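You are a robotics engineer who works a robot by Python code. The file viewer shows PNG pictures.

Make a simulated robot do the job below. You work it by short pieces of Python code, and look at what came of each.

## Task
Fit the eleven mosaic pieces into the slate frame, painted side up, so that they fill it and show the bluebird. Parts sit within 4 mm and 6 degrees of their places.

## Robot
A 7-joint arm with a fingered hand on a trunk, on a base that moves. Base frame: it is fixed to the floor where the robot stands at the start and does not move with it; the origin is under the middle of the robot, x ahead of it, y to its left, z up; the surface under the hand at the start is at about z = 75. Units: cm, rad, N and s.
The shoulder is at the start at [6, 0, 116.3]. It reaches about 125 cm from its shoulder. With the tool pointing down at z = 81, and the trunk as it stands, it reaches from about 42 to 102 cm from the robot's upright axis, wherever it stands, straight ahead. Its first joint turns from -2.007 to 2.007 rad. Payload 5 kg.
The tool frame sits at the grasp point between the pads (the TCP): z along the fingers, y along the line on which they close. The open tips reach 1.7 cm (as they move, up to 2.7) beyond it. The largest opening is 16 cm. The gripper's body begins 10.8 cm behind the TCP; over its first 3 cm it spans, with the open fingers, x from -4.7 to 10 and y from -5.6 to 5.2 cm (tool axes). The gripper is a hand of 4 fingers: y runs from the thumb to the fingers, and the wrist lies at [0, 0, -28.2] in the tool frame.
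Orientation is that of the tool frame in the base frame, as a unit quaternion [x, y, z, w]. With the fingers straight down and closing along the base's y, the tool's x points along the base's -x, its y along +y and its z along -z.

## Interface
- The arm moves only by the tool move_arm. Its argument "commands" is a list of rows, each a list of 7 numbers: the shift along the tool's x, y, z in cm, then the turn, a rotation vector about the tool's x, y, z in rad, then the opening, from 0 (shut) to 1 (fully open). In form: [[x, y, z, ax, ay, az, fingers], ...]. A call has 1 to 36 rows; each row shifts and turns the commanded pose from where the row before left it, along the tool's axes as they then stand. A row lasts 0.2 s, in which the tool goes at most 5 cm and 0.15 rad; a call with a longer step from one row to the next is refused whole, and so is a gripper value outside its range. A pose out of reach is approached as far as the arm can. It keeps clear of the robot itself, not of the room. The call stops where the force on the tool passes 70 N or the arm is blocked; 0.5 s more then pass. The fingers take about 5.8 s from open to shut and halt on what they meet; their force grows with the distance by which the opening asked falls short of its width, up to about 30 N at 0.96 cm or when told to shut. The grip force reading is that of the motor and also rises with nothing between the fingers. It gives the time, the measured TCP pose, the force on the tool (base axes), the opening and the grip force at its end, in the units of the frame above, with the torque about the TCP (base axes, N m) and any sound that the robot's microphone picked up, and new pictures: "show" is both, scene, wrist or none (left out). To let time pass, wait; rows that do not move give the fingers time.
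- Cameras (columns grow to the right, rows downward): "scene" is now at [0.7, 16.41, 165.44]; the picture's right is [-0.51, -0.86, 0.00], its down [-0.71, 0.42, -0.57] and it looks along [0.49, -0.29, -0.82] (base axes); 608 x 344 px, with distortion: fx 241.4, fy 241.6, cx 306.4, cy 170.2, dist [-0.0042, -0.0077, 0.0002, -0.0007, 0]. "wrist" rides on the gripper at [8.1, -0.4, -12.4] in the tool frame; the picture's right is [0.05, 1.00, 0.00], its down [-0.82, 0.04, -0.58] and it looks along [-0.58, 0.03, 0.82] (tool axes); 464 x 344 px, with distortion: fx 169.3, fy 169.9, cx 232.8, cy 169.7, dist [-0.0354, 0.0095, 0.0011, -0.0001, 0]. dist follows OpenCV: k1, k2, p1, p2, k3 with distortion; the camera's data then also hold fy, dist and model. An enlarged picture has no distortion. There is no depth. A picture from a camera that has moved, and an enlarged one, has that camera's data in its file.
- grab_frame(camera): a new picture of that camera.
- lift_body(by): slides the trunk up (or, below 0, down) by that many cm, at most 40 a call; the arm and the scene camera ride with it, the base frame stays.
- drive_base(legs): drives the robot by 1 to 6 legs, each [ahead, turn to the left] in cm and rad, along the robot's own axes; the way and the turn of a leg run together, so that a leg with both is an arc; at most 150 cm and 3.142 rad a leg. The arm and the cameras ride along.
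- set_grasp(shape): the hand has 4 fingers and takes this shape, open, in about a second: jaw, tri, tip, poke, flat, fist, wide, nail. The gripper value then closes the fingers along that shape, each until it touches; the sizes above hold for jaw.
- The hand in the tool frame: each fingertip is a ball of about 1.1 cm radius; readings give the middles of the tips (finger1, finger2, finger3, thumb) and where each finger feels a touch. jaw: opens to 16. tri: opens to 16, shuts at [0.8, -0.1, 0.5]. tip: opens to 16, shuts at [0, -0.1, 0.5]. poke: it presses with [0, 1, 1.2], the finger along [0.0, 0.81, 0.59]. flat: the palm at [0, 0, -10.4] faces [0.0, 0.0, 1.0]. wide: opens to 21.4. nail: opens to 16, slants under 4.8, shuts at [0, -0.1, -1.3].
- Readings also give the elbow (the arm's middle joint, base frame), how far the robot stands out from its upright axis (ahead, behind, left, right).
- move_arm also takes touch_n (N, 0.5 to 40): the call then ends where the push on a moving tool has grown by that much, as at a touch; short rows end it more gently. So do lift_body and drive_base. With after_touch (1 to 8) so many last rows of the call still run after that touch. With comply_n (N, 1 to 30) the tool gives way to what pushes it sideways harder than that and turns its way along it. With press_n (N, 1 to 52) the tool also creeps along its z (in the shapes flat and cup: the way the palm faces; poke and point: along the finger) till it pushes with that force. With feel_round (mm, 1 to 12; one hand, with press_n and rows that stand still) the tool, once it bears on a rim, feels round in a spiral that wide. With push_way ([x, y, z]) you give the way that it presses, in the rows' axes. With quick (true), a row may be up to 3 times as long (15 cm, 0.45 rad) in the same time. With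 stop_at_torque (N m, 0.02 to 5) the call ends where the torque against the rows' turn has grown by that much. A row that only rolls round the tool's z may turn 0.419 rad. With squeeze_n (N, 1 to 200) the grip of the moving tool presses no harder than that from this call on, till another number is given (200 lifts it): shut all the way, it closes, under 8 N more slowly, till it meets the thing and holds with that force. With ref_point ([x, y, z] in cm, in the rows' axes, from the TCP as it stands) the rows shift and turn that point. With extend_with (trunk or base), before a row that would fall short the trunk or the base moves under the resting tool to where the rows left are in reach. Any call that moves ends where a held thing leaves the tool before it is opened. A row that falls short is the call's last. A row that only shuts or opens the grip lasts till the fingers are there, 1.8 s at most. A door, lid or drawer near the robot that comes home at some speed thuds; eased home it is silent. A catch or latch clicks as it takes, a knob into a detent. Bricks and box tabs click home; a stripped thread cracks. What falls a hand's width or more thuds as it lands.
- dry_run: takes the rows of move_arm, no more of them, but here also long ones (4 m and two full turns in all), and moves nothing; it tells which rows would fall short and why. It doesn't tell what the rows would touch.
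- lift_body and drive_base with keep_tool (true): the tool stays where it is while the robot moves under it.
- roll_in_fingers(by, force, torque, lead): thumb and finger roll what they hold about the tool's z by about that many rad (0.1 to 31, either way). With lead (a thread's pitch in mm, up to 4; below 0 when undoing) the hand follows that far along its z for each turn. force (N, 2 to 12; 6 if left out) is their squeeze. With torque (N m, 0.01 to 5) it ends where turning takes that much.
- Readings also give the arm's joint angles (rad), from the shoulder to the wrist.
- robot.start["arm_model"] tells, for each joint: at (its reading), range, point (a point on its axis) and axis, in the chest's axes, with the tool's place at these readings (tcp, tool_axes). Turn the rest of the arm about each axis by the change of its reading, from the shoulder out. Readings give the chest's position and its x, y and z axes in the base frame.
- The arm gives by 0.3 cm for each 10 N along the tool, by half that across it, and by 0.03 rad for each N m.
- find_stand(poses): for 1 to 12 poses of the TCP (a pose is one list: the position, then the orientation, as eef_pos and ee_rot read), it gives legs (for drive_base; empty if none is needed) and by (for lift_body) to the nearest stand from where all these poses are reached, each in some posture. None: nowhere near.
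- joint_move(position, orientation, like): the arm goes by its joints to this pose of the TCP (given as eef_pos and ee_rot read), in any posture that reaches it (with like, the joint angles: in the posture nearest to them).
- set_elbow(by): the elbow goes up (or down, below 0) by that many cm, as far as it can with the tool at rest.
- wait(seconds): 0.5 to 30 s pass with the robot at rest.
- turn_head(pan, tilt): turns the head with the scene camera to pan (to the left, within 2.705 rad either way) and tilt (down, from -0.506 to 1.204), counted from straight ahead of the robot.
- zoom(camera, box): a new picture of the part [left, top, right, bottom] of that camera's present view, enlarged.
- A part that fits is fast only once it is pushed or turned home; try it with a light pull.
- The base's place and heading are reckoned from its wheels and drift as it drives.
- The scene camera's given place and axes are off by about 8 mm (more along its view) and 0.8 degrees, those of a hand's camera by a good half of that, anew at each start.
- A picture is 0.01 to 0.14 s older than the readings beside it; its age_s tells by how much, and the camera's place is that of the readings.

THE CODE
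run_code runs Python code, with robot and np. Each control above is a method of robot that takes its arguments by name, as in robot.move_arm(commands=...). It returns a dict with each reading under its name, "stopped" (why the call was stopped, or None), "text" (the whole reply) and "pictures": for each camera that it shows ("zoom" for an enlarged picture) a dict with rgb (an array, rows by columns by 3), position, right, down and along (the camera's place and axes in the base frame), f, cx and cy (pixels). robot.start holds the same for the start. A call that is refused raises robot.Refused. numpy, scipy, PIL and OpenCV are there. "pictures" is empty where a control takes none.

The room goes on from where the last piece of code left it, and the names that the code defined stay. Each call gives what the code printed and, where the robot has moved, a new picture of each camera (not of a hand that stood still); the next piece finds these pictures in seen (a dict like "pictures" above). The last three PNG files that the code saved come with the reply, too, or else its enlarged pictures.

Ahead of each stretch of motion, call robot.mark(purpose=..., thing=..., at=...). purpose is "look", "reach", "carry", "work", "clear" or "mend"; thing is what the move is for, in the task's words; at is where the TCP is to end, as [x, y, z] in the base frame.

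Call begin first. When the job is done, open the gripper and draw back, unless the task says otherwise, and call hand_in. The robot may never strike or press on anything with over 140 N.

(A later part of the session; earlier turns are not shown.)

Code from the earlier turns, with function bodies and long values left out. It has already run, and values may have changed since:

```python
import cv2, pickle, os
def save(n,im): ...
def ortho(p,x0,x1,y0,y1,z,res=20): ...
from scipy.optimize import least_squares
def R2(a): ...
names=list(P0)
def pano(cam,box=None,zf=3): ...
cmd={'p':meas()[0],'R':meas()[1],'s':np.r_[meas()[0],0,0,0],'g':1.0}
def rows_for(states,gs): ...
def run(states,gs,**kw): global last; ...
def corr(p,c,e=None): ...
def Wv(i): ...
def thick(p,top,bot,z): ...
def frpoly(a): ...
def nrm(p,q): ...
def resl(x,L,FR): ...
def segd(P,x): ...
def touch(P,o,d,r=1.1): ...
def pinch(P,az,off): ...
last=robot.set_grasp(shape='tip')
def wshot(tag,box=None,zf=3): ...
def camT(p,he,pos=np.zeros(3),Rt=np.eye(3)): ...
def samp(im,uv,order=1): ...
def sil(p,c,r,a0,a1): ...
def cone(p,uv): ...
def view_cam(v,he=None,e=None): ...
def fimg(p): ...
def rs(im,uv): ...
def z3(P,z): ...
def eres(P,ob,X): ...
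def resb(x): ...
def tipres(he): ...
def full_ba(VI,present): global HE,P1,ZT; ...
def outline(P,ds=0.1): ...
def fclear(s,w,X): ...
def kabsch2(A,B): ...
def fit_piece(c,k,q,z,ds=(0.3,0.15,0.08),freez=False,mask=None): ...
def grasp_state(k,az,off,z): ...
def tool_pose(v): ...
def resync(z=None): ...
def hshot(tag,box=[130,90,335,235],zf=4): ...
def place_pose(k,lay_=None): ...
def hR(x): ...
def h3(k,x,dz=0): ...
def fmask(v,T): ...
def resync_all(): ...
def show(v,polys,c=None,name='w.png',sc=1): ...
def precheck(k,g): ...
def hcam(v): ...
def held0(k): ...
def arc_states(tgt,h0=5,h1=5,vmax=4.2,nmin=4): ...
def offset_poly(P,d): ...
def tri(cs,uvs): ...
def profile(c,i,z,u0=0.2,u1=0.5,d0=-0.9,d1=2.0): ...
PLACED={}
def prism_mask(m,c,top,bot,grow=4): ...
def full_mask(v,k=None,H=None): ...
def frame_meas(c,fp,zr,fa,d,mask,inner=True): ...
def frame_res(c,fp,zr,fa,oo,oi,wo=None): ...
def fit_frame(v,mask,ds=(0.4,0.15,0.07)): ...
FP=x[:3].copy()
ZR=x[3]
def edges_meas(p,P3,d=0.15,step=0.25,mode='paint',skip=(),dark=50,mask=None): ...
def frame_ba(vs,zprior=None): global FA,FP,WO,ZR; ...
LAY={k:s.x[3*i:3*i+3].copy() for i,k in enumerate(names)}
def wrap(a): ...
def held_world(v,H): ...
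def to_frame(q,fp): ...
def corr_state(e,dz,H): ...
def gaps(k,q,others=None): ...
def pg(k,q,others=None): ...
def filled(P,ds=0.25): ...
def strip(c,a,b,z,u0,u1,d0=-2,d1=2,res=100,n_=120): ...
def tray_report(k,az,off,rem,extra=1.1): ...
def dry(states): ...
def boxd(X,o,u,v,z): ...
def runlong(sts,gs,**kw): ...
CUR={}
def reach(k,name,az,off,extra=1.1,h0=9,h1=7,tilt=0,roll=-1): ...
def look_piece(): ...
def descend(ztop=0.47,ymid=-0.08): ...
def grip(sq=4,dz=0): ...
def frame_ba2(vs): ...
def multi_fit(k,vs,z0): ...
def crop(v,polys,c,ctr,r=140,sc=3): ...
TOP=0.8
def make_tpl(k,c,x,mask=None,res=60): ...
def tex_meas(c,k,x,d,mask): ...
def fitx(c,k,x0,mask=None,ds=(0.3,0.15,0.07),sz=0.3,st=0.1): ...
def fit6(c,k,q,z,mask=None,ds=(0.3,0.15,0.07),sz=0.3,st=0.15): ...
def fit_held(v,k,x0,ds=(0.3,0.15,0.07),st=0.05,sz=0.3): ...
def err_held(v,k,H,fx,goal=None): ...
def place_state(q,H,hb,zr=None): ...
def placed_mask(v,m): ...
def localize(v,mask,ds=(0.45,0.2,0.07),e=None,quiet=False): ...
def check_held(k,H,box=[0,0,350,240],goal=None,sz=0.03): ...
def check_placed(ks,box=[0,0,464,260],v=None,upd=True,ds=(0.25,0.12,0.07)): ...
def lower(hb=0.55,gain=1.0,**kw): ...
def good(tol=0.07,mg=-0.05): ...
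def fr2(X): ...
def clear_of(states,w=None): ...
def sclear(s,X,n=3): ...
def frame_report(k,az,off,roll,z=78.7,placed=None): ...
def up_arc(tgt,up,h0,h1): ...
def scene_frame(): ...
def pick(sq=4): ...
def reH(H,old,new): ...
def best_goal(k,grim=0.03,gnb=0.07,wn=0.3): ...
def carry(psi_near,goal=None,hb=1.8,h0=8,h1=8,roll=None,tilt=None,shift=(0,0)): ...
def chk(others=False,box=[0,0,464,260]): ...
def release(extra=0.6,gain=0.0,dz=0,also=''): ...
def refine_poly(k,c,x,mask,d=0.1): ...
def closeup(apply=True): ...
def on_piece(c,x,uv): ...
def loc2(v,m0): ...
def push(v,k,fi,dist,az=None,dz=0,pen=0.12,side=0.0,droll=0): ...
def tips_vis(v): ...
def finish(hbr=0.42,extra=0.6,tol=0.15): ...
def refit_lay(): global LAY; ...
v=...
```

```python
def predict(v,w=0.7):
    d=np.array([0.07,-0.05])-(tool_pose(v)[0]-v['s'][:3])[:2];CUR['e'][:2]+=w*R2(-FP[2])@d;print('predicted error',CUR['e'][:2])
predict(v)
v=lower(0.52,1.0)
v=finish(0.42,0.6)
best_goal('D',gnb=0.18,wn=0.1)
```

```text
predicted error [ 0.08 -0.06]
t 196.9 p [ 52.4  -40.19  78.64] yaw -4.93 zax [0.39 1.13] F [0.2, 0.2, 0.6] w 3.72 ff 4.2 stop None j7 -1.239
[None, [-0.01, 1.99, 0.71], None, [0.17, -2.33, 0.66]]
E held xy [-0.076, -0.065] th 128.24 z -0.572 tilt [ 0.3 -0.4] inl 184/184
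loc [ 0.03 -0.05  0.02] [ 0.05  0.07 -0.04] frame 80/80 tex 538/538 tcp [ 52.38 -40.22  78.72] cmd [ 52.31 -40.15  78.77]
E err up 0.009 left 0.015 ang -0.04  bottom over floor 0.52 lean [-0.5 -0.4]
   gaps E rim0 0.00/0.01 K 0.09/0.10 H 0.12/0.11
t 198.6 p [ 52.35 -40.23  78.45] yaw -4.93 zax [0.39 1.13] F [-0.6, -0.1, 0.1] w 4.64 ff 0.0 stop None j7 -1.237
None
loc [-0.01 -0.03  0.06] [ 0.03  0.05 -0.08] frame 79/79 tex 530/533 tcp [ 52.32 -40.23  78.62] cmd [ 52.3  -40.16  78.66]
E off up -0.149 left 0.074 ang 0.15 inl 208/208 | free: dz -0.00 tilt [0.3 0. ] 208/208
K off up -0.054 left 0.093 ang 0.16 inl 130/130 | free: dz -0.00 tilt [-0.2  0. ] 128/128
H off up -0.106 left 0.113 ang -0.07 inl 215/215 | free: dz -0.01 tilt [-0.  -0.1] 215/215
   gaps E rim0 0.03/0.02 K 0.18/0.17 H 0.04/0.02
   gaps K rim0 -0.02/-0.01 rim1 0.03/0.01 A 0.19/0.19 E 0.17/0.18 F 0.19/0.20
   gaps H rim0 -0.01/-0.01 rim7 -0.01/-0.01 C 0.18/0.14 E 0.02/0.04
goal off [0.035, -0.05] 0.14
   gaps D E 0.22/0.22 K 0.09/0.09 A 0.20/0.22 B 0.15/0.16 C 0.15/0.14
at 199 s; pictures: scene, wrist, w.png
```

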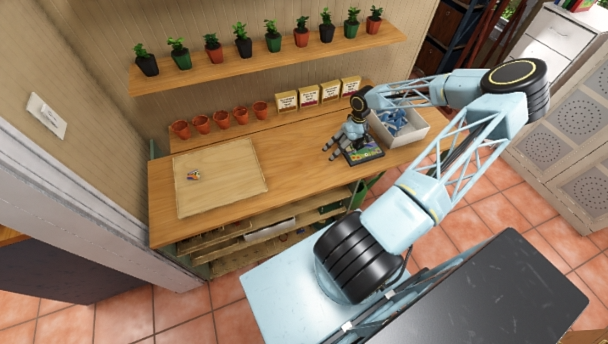

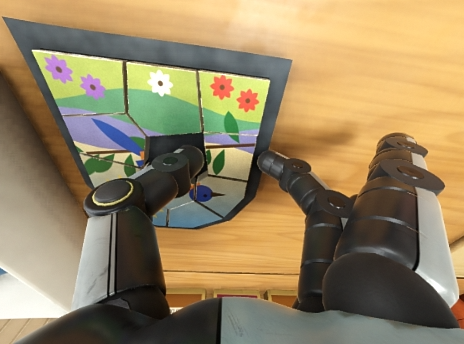

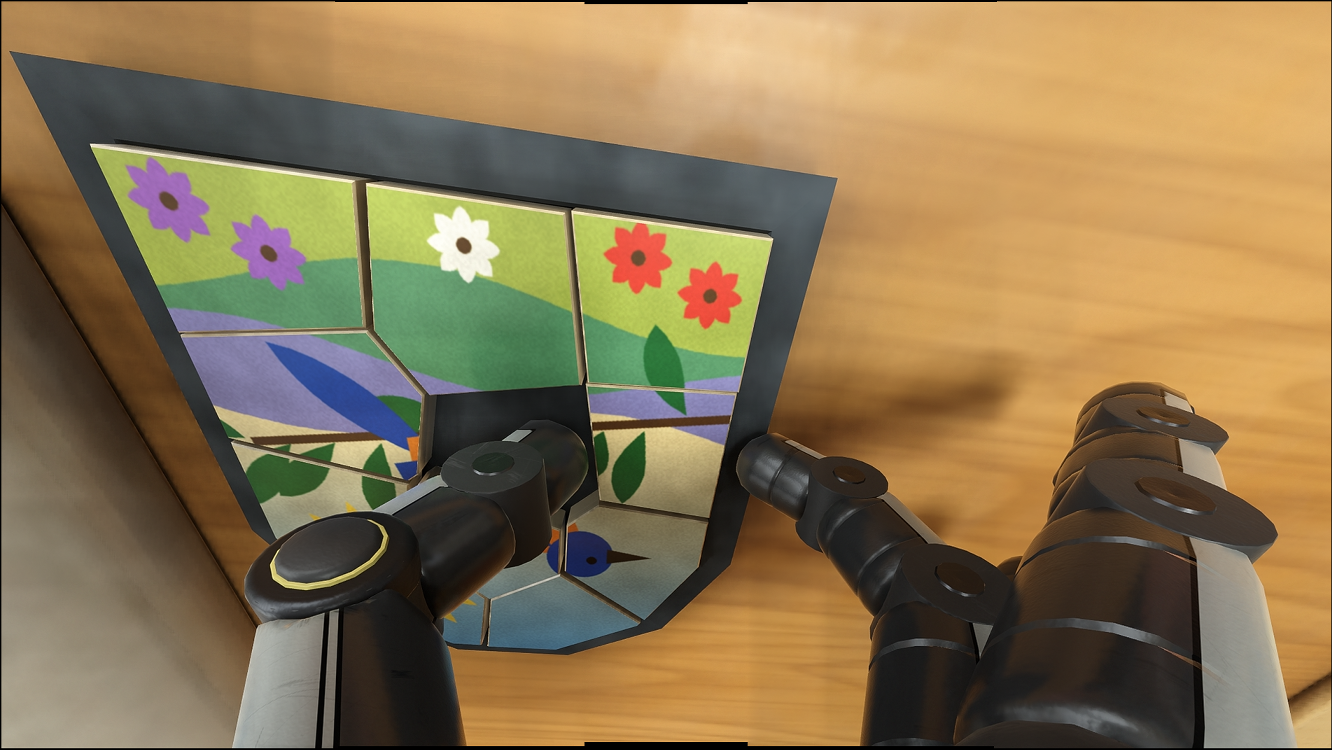

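```python
st,g=grasp_state('D',-104,0.15,77.4);pD=place_pose('D')
def dry(states):
    cur=cmd['s'].copy();sts=[]
    for t in states:
        t=np.array(t,float);n=max(1,int(np.ceil(abs(t[3]-cur[3])/30)));sts+=[cur+(t-cur)*(i+1)/n for i in range(n)];cur=t
    t=robot.dry_run(commands=rows_for(sts,[cmd['g']]*len(sts)))['text'];print(t);return t.startswith('every row')
assert dry([cmd['s']+[0,0,6,0,0,0],[*st[:2],84,-194,0,-1],[*st[:2],77.4,-195,0,-1],[*st[:2],84,-194,0,-1],[*pD[:2],84,-12,0,-1],[*pD[:2],79.3,-12,0,-1]])
CUR['back']=np.array([0,-0.08,0.1])
v=reach('D','mosaic piece with the bird belly',-104,0.15,extra=1.0)
v=pick(4)
def centre_goal(k):
    q=least_squares(lambda q:np.exp(-np.concatenate([g for n,g in gaps(k,q)])/0.06),LAY[k]).x;print('goal',(q-LAY[k])[:2],np.degrees(q[2]-LAY[k][2]));pg(k,q);return q
if v is not None:
    closeup()
    v=carry(-12,centre_goal('D'),hb=2.2)
    print(last['joint angles'],last['elbow'])
```

```text
every row is in reach
fingertips at the last pose, as now bent (base frame): [[51.8, -32.6, 80.7], [52.9, -41.6, 78.6], [57.7, -33.6, 80.9], [51.4, -48.6, 78.7]]
28 {'bin': 10.36, 'shelf': 10.13}
t 204.6 p [75.35 28.   80.29] yaw -194.01 zax [-0.18 -0.55] F [0.7, 0.0, -0.3] w 5.9 ff 0.0 stop None j7 2.709
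D seen [75.06 28.09] th -0.2 z 76.89 inl 234/234 was [75.02 27.97  0.  ] tips [ 4.04  0.64 -4.28  0.39]
t 206.0 p [75.27 28.05 77.49] yaw -194.36 zax [-0.17 -0.44] F [-0.1, -0.1, 1.0] w 5.9 ff 0.1 stop None j7 2.73
[None, None, None, [0.15, -4.76, 1.75]]
D held xy [0.139, 0.079] th 194.25 z -0.523 tilt [0.3 0.1] inl 232/232
mid [-0.01 -0.13]
t 207.5 p [75.28 28.04 77.49] yaw -194.36 zax [-0.16 -0.33] F [-0.5, 0.2, 2.0] w 4.72 ff 3.9 stop None j7 2.73
[[2.99, 11.16, -0.41], [0.04, 3.16, 0.61], [-3.0, 11.19, -0.54], [-0.02, -3.77, 0.42]] [None, [-0.17, 2.34, 0.61], None, [-0.06, -3.35, 1.16]]
t 208.7 p [75.21 28.07 80.47] yaw -194.36 zax [-0.19 -0.55] F [-1.0, -0.4, -0.4] w 4.72 ff 3.8 stop None j7 2.714
[[2.96, 10.63, -0.06], [0.04, 3.16, 0.61], [-2.97, 10.63, -0.1], [-0.02, -3.77, 0.42]] [None, [-0.15, 2.37, 0.57], None, [-0.21, -2.8, 0.6]]
D held xy [0.186, 0.046] th 194.18 z -0.510 tilt [1.1 0. ] inl 211/211
D held xy [0.188, 0.049] th 194.22 z -0.508 tilt [ 1.1 -0. ] inl 211/211
edge shifts [[-0.02, 0.02], [0.0, 0.05], [0.0, 0.0], [0.01, 0.0], [0.01, 0.05]]
goal [ 0.   -0.04] -0.45117303024339017
   gaps D E 0.18/0.18 K 0.10/0.11 A 0.21/0.28 B 0.13/0.11 C 0.12/0.12
26 {'bin': 5.93, 'shelf': 10.34} [ 51.94 -45.02  80.33 -12.47   0.    -1.  ]
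t 214.4 p [ 52.06 -45.29  80.15] yaw -12.40 zax [0.09 0.8 ] F [0.4, -0.7, -1.0] w 4.72 ff 4.3 stop None j7 -1.225
[[2.96, 10.63, -0.06], [0.04, 3.16, 0.61], [-2.97, 10.63, -0.1], [-0.02, -3.77, 0.42]] [None, [-0.17, 2.44, 0.59], None, [-0.09, -2.76, 0.62]]
D held xy [0.179, 0.046] th 194.20 z -0.497 tilt [1.1 0.1] inl 210/210
loc [ 0.07  0.03 -0.02] [-0.    0.14 -0.01] frame 124/124 tex 697/698 tcp [ 52.07 -45.12  80.23] cmd [ 51.94 -45.02  80.33]
D err up 0.134 left -0.071 ang 0.00  bottom over floor 2.10 lean [ 0.1 -1. ]
K off up -0.050 left 0.092 ang 0.11 inl 66/66 | free: dz -0.00 tilt [-0.6  0. ] 67/67
A off up 0.193 left -0.053 ang 0.13 inl 82/82 | free: dz -0.06 tilt [ 0.8 -0.1] 82/82
C off up -0.075 left 0.010 ang -0.51 inl 165/166 | free: dz 0.02 tilt [1.2 0.3] 165/166
B off up -0.117 left -0.105 ang -0.29 inl 124/124 | free: dz -0.05 tilt [-0.1  0.2] 124/124
E off up -0.150 left 0.072 ang 0.15 inl 150/150 | free: dz -0.03 tilt [ 0.5 -0.2] 150/150
   gaps D E 0.27/0.27 K 0.05/0.06 A 0.06/0.13 B 0.09/0.07 C 0.24/0.24
[1.511, 1.197, 1.044, 1.836, -1.274, 0.986, -1.225] [12.7, -46.98, 132.51]
at 214 s; pictures: scene, wrist, c.png, w.png
```

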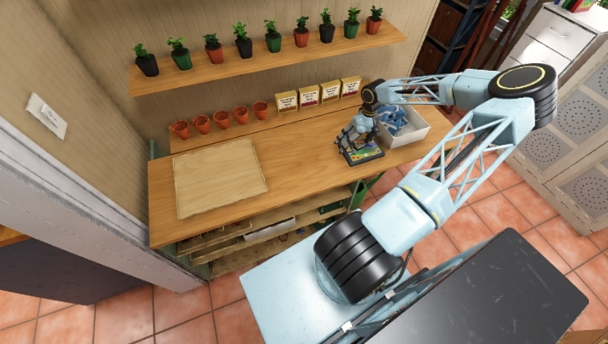

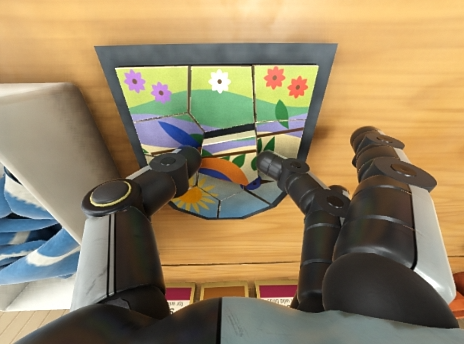

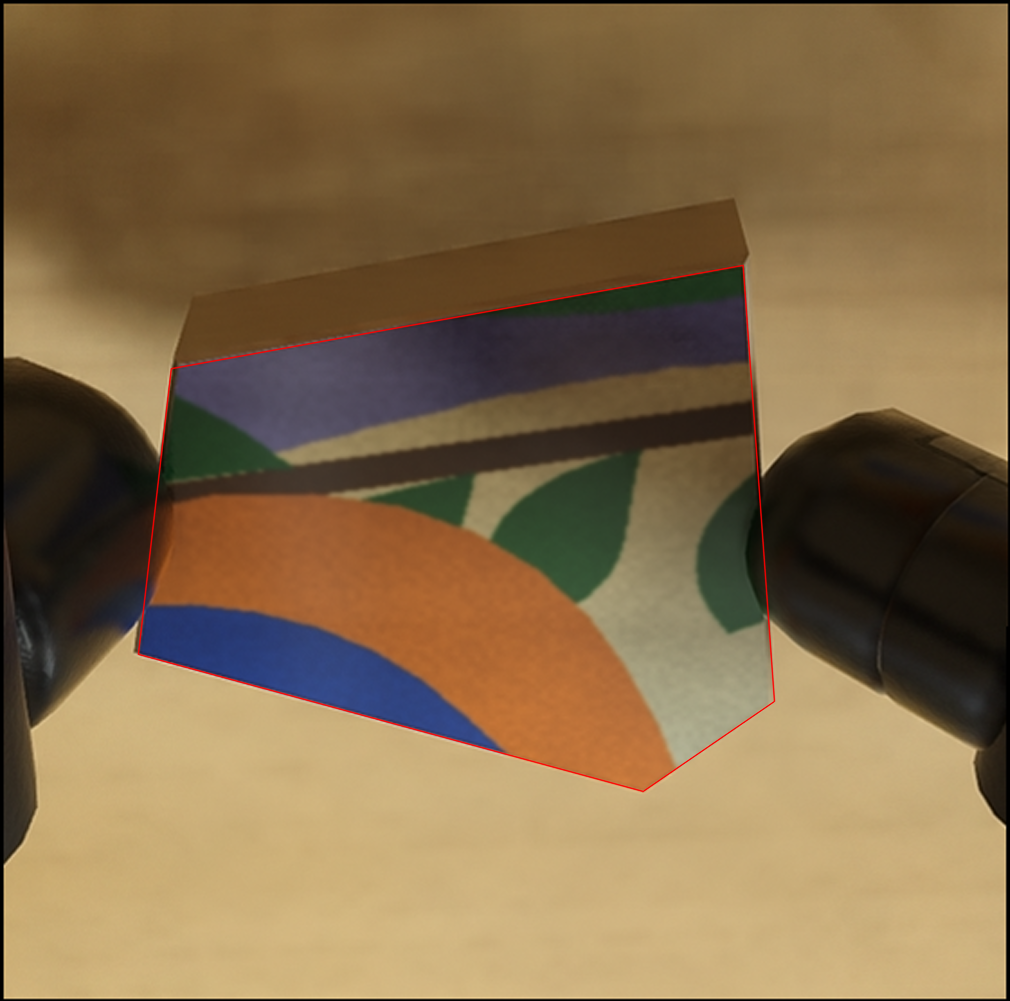

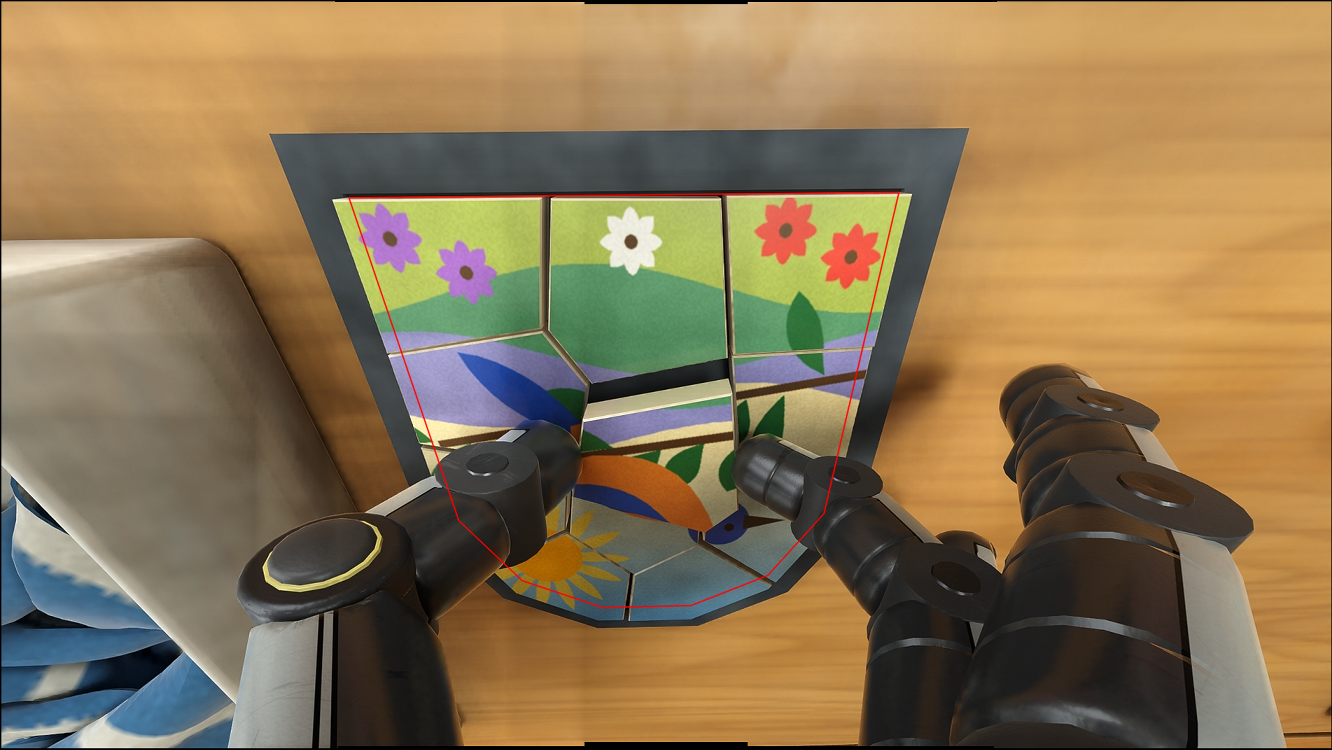

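```python
CUR['goal']=CUR['goal']+[0.055,0,0];CUR['e']=CUR['e']-[0.055,0,0];predict(v)
st=corr_state(CUR['e'],1.38-CUR['hb'],CUR['H']);st[5]+=0.6;CUR['H']=reH(CUR['H'],cmd['s'][4:],st[4:]);s0=cmd['s'].copy();sts=[]
for u,w in zip([0.1,0.4,0.8,1],[0.7,1,1,1]):
    s_=s0+(st-s0)*w;s_[2]=s0[2]+(st[2]-s0[2])*u;sts.append(s_)
r=run(sts,[0]*4);print(r.get('touch'));v=chk()
```

```text
predicted error [ 0.03 -0.04]
t 215.5 p [ 52.1  -45.03  79.44] yaw -12.40 zax [0.2  0.79] F [0.7, -0.1, -0.2] w 4.72 ff 3.3 stop None j7 -1.218
[None, [-0.16, 2.39, 0.61], None, [-0.23, -2.81, 0.49]]
D held xy [0.178, 0.041] th 194.21 z -0.496 tilt [0.5 0.2] inl 204/204
loc [ 0.1  -0.08 -0.02] [ 0.23  0.07 -0.04] frame 116/116 tex 734/735 tcp [ 52.11 -45.08  79.5 ] cmd [ 51.92 -44.98  79.61]
D err up 0.106 left -0.025 ang -0.02  bottom over floor 1.38 lean [ 0.1 -0.9]
   gaps D E 0.23/0.23 K -0.00/0.01 A 0.05/0.12 B 0.14/0.12 C 0.28/0.27
at 216 s; pictures: scene, wrist, w.png
```

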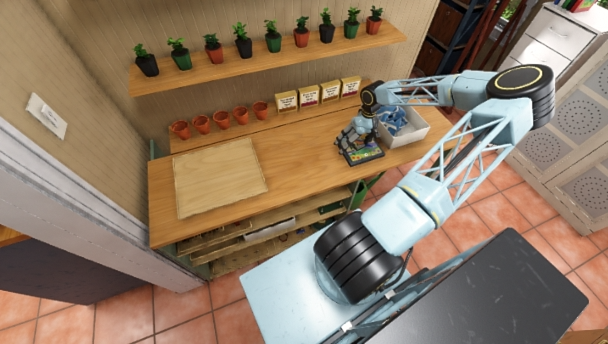

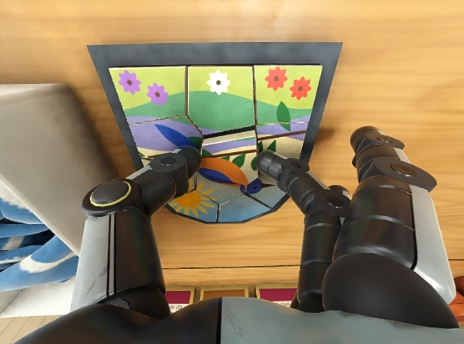

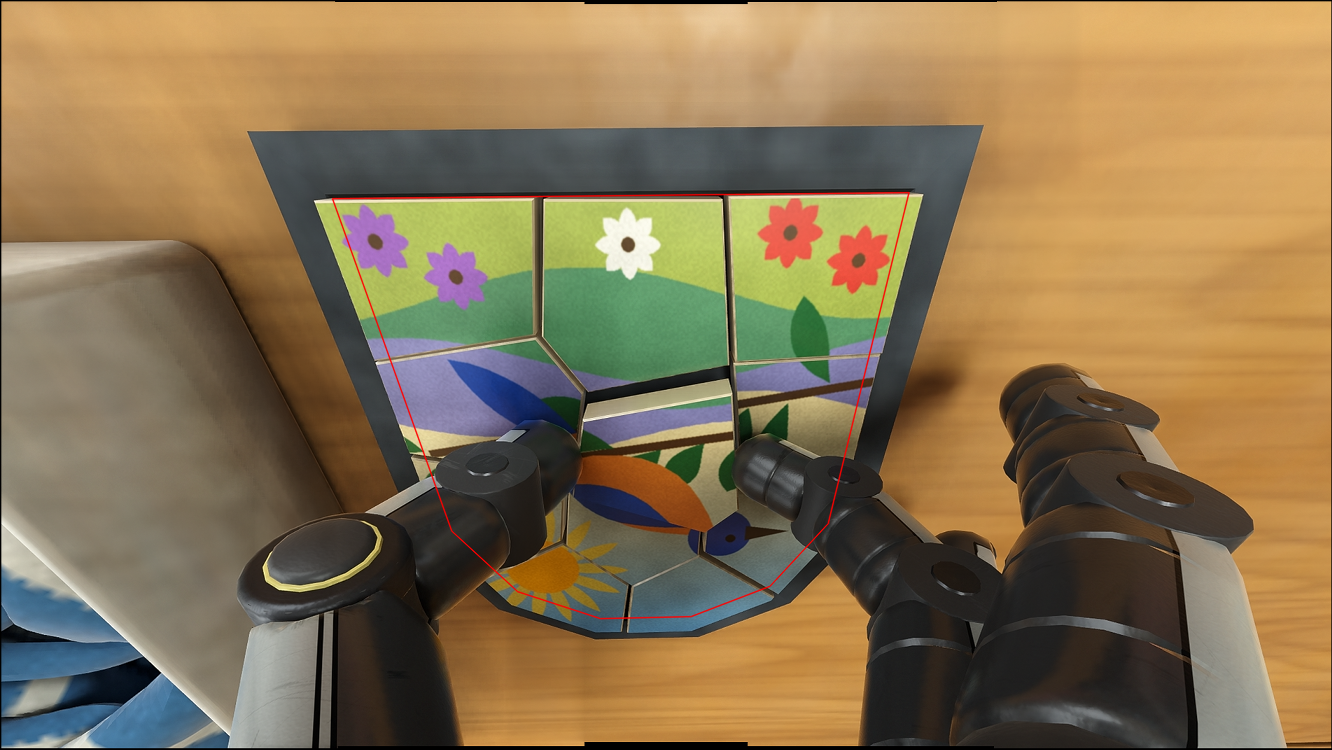

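```python
v=lower(1.24,0.9)
if min(min(g) for n,g in gaps('D',CUR['q']))>0.04 and np.linalg.norm(CUR['e'][:2])<0.07:
    CUR['skip']='D';v=release(0.6);CUR['skip']=''
```

```text
t 216.0 p [ 52.04 -44.98  79.46] yaw -12.40 zax [0.2  0.79] F [-1.4, -0.6, -0.1] w 4.72 ff 4.6 stop None j7 -1.216
[None, [-0.18, 2.42, 0.57], None, [-0.21, -2.9, 0.68]]
D held xy [0.177, 0.04] th 194.21 z -0.494 tilt [0.5 0.2] inl 203/203
loc [ 0.1  -0.06 -0.  ] [ 0.22  0.07 -0.03] frame 114/114 tex 735/737 tcp [ 52.04 -45.02  79.46] cmd [ 51.83 -44.94  79.47]
D err up 0.025 left 0.020 ang -0.01  bottom over floor 1.35 lean [ 0.1 -0.9]
   gaps D E 0.17/0.17 K 0.03/0.04 A 0.14/0.21 B 0.16/0.15 C 0.21/0.20
at 216 s; pictures: scene, wrist, w.png
```

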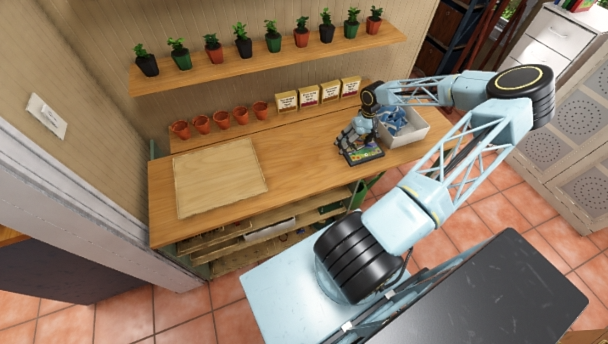

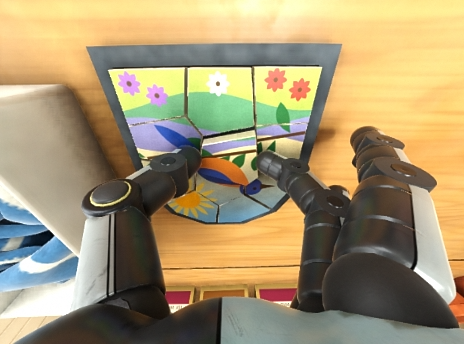

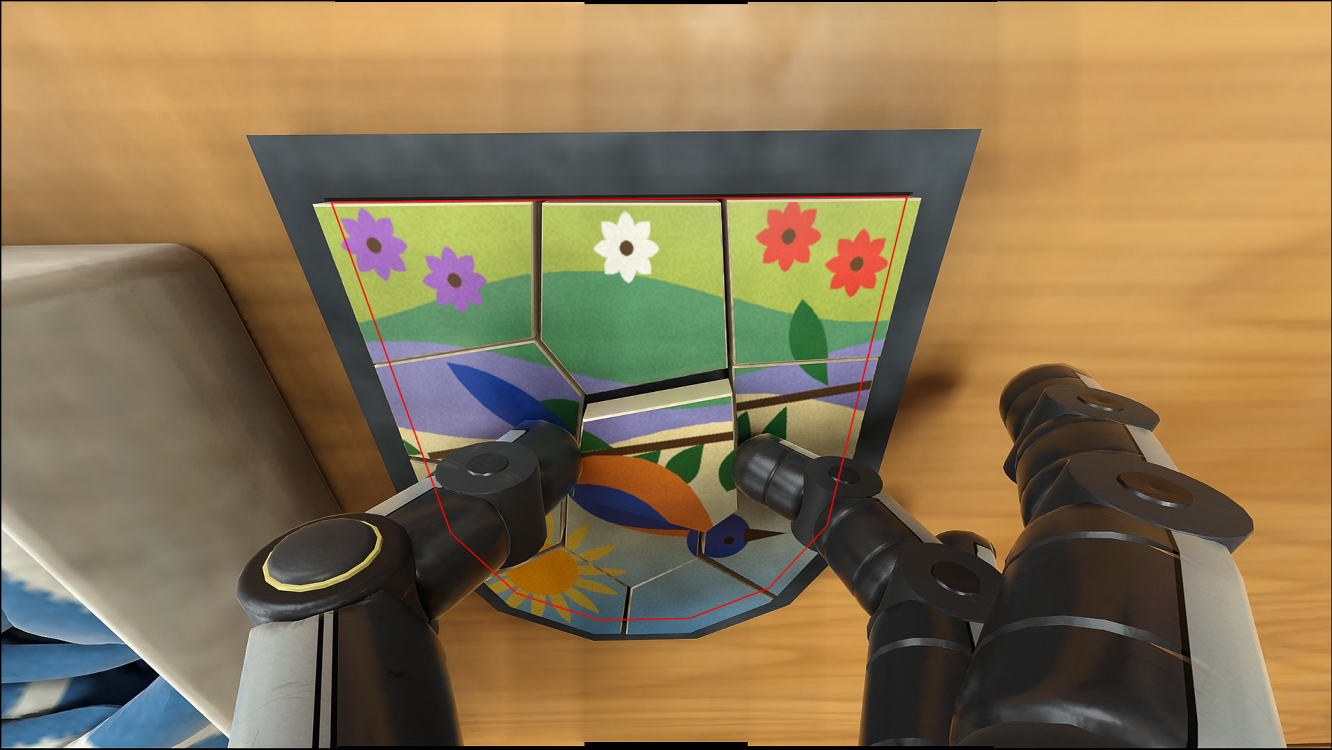

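```python
CUR['skip']='D';v=release(0.6,1.6,dz=-0.05);CUR['skip']=''
```

```text
t 217.8 p [ 51.98 -45.19  79.43] yaw -12.40 zax [0.18 0.56] F [0.1, -0.2, 1.4] w 5.84 ff 0.1 stop None j7 -1.215
[None, None, None, [0.14, -5.09, 1.81]]
loc [ 0.07 -0.03  0.01] [ 0.14  0.08 -0.05] frame 114/114 tex 791/793 tcp [ 51.95 -45.1   79.44] cmd [ 51.78 -44.96  79.42]
D off up 0.078 left 0.004 ang 1.65 inl 230/230 | free: dz -0.02 tilt [-0.2  0.1] 231/231
K off up -0.053 left 0.094 ang 0.16 inl 104/104 | free: dz 0.01 tilt [-0.4  0.1] 104/104
A off up 0.198 left -0.064 ang 0.21 inl 177/177 | free: dz -0.06 tilt [ 0.3 -0. ] 176/176
C off up -0.075 left 0.010 ang -0.48 inl 165/166 | free: dz 0.04 tilt [0.7 0.9] 165/166
B off up -0.123 left -0.111 ang -0.15 inl 128/128 | free: dz -0.05 tilt [-0.1  0.2] 128/128
E off up -0.150 left 0.072 ang 0.15 inl 148/148 | free: dz -0.02 tilt [ 0.5 -0.4] 148/148
   gaps D E 0.23/0.07 K 0.05/0.00 A 0.24/0.13 B 0.25/0.14 C 0.28/0.11
   gaps K rim0 -0.02/-0.01 rim1 0.03/0.01 A 0.19/0.19 D 0.00/0.05 E 0.18/0.18 F 0.19/0.19
   gaps A D 0.13/0.24 K 0.19/0.19 F -0.01/0.02 I -0.03/-0.05 G 0.12/0.13 B 0.34/0.33
   gaps C rim7 -0.05/0.06 H 0.14/0.18 D 0.11/0.28 J 0.18/0.21 B 0.12/0.13
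   gaps B rim6 -0.03/-0.01 G 0.14/0.17 J 0.04/0.05 C 0.13/0.12 D 0.13/0.25 A 0.33/0.34
   gaps E rim0 0.04/0.02 K 0.18/0.18 H 0.04/0.02 D 0.08/0.24
at 218 s; pictures: scene, wrist, w.png
```

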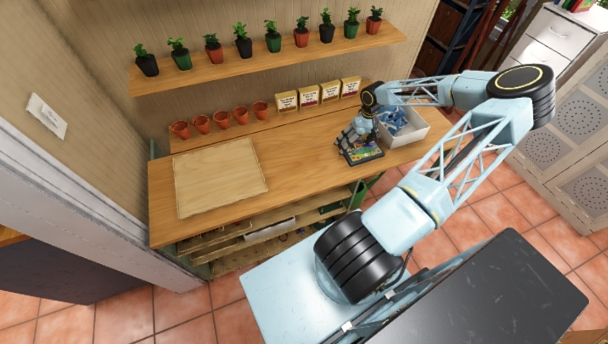

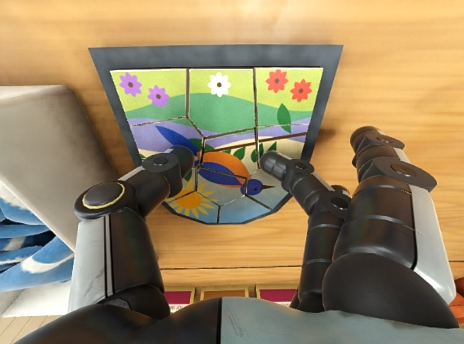

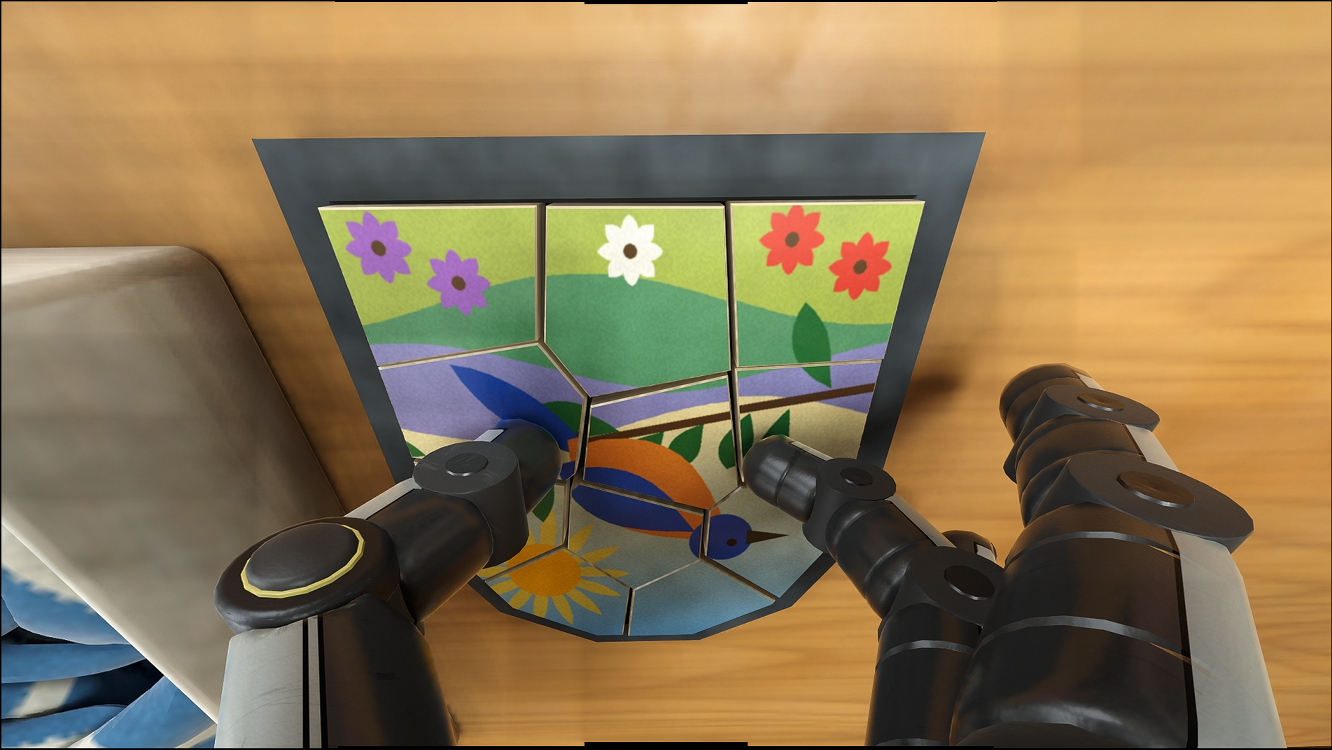

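```python
tgt=np.array([60,-43,95,-12,0,0.]);CUR.pop('back',None)
robot.mark(purpose='clear',thing='finished mosaic in the slate frame',at=list(tgt[:3]))
sts=up_arc(tgt,[0.5,1.5],6,-3);print(len(sts),clear_of(sts))
g0=cmd['g'];r=run(sts+[sts[-1]],[g0 if s_[2]<84 else 1.0 for s_ in sts]+[1.0])
refit_lay()
v=check_placed(names,box=[110,0,350,200])
for k in names: print(k,'%.1f mm %.1f deg'%(10*np.linalg.norm((PLACED[k]-LAY[k])[:2]),np.degrees(wrap(PLACED[k][2]-LAY[k][2]))))
save('w.png',ortho(view_cam(v),41,66,-58,-34,ZR+TOP,36))
SE=pano('scene',[110,20,470,260],3);save('s.png',SE['rgb'])
```

```text
9 {'bin': 5.72, 'shelf': 10.71}
t 220.3 p [ 60.13 -43.13  95.02] yaw -11.82 zax [0.14 0.22] F [0.4, -0.5, -0.2] w 15.95 ff 0.0 stop None j7 -1.271
gaps [0.2, 0.106] 0.011
loc [ 0.09 -0.1  -0.2 ] [ 0.13  0.29 -0.09] frame 111/111 tex 1049/1049 tcp [ 60.15 -43.16  94.81] cmd [ 60. -43.  95.]
A off up 0.183 left -0.063 ang 0.13 inl 177/177 | free: dz -0.05 tilt [1.4 0.1] 177/177
B off up -0.127 left -0.074 ang -0.29 inl 251/251 | free: dz -0.13 tilt [-0.4 -0.1] 251/251
C off up -0.039 left 0.029 ang -0.76 inl 101/103 | free: dz -0.14 tilt [-0.3  0.9] 94/97
D off up 0.092 left -0.016 ang 1.71 inl 234/234 | free: dz 0.01 tilt [ 0.7 -0.5] 234/234
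E off up -0.140 left 0.016 ang 0.06 inl 207/207 | free: dz -0.02 tilt [-0.1 -2.5] 207/207
F off up 0.068 left -0.032 ang 0.36 inl 59/83 | free: dz 0.24 tilt [-0.8  2.5] 70/84
G off up -0.050 left -0.069 ang -0.14 inl 239/239 | free: dz 0.01 tilt [ 0.5 -0.2] 239/239
H off up -0.070 left 0.075 ang -0.16 inl 127/127 | free: dz 0.04 tilt [-0.2 -0.1] 127/127
I off up -0.019 left -0.105 ang -0.60 inl 217/217 | free: dz -0.12 tilt [-0.7 -0.1] 217/217
J off up -0.081 left -0.062 ang 0.08 inl 120/120 | free: dz -0.01 tilt [-0.5 -0.3] 120/120
K off up -0.058 left 0.050 ang 0.26 inl 137/137 | free: dz -0.11 tilt [-1.4 -0.4] 137/137
   gaps A D 0.13/0.23 K 0.18/0.19 F -0.00/0.02 I -0.03/-0.05 G 0.12/0.12 B 0.34/0.33
   gaps B rim6 -0.03/-0.01 G 0.15/0.17 J 0.04/0.05 C 0.13/0.12 D 0.13/0.24 A 0.33/0.34
   gaps C rim7 -0.05/0.06 H 0.13/0.17 D 0.11/0.28 J 0.18/0.22 B 0.12/0.13
   gaps D E 0.23/0.07 K 0.04/0.00 A 0.23/0.13 B 0.25/0.14 C 0.28/0.11
   gaps E rim0 0.04/0.02 K 0.18/0.18 H 0.04/0.01 D 0.08/0.24
   gaps F rim2 0.05/0.00 rim3 -0.02/-0.03 I 0.23/0.17 K 0.23/0.25 A 0.02/-0.00
   gaps G rim5 0.01/0.01 rim6 -0.04/-0.01 I 0.13/0.08 A 0.12/0.12 B 0.17/0.15
   gaps H rim0 -0.01/-0.01 rim7 -0.01/-0.01 C 0.17/0.13 E 0.01/0.04
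   gaps I rim3 0.05/0.07 rim4 -0.01/0.01 rim5 -0.03/0.00 A -0.05/-0.03 F 0.16/0.23 G 0.08/0.13
   gaps J rim6 -0.00/-0.00 rim7 -0.01/-0.05 B 0.05/0.04 C 0.22/0.18
   gaps K rim0 -0.01/-0.00 rim1 0.03/0.01 A 0.18/0.18 D 0.00/0.04 E 0.18/0.18 F 0.25/0.23
A 1.9 mm 0.1 deg
B 1.5 mm -0.3 deg
C 0.5 mm -0.8 deg
D 0.9 mm 1.7 deg
E 1.4 mm 0.1 deg
F 0.8 mm 0.4 deg
G 0.9 mm -0.1 deg
H 1.0 mm -0.2 deg
I 1.1 mm -0.6 deg
J 1.0 mm 0.1 deg
K 0.8 mm 0.3 deg
at 220 s; pictures: scene, wrist, w.png, s.png
```

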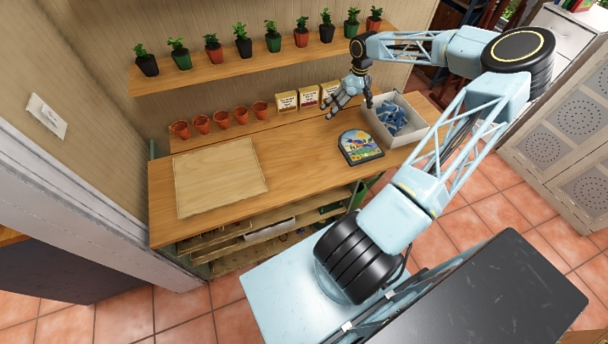

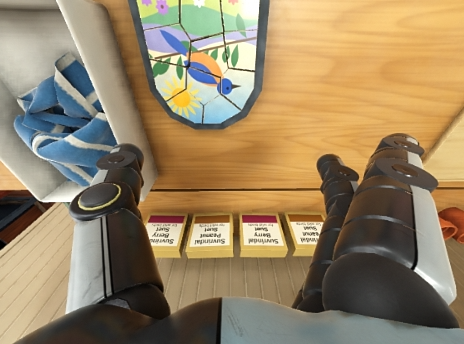

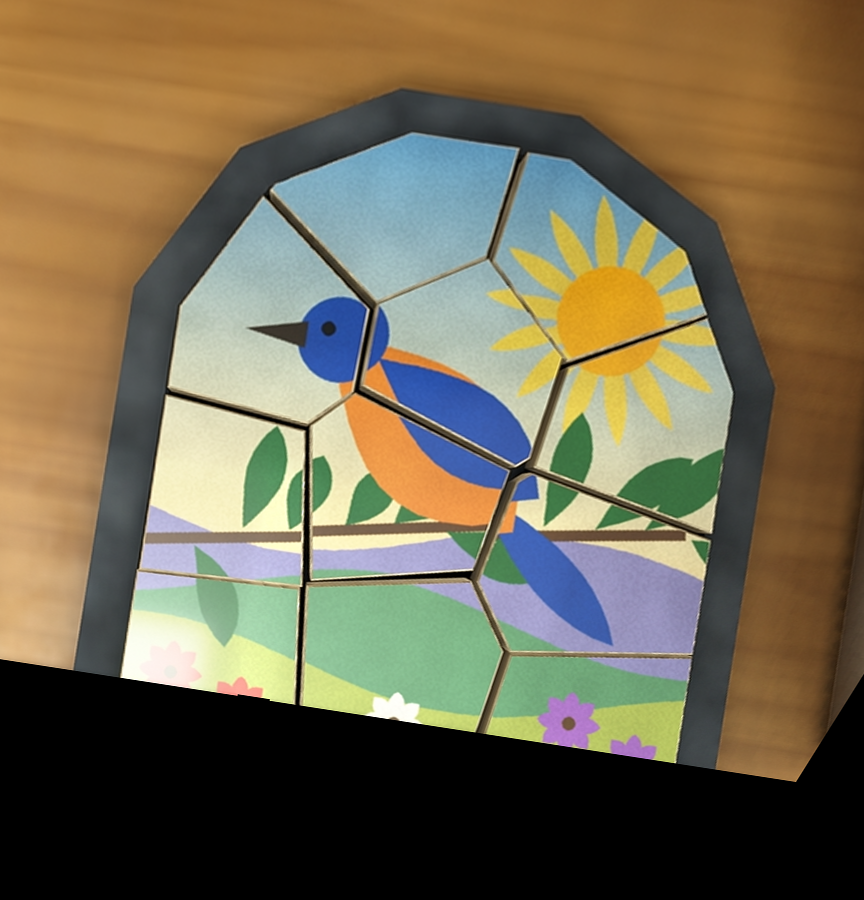

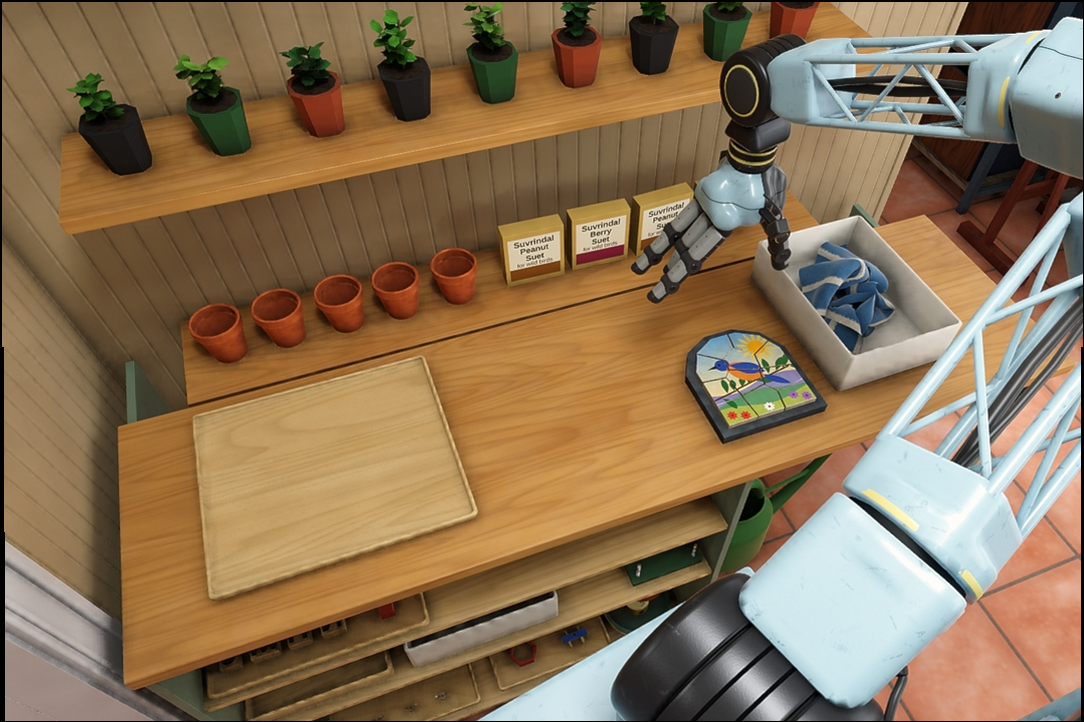

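```python
S_=pano('scene',[312,118,413,175],6);save('s.png',cv2.resize(S_['rgb'][50:310,130:460],None,fx=3,fy=3,interpolation=cv2.INTER_CUBIC))
```

```text
at 220 s; pictures: s.png
```

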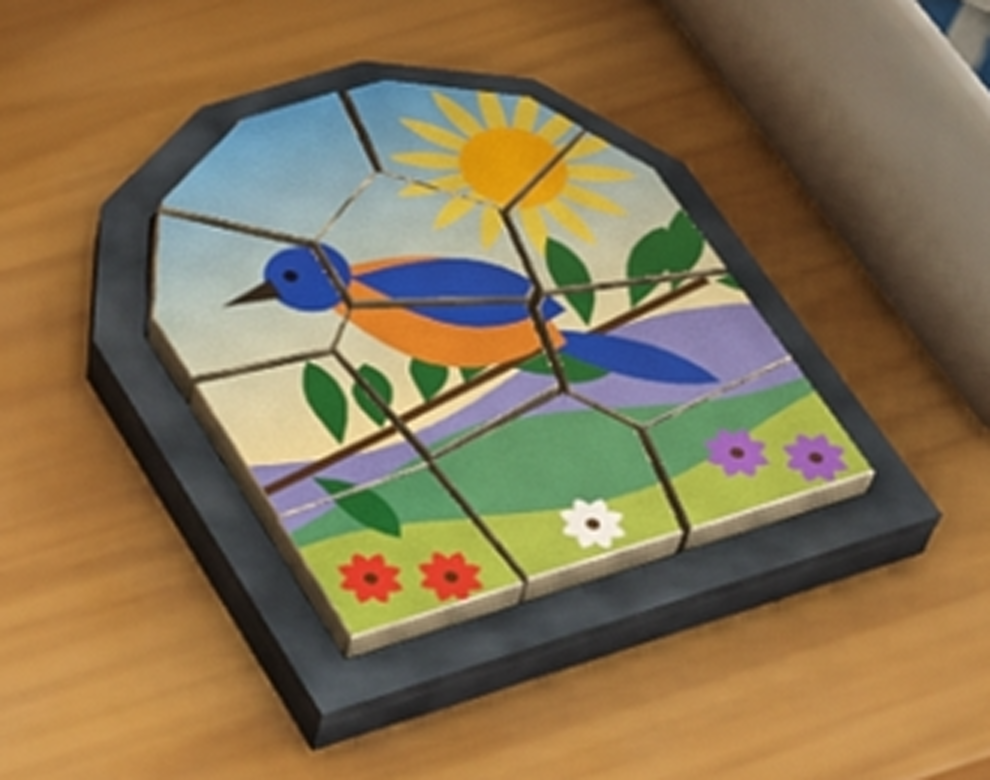

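Request:
hand_in()

```text
Handed in.
```

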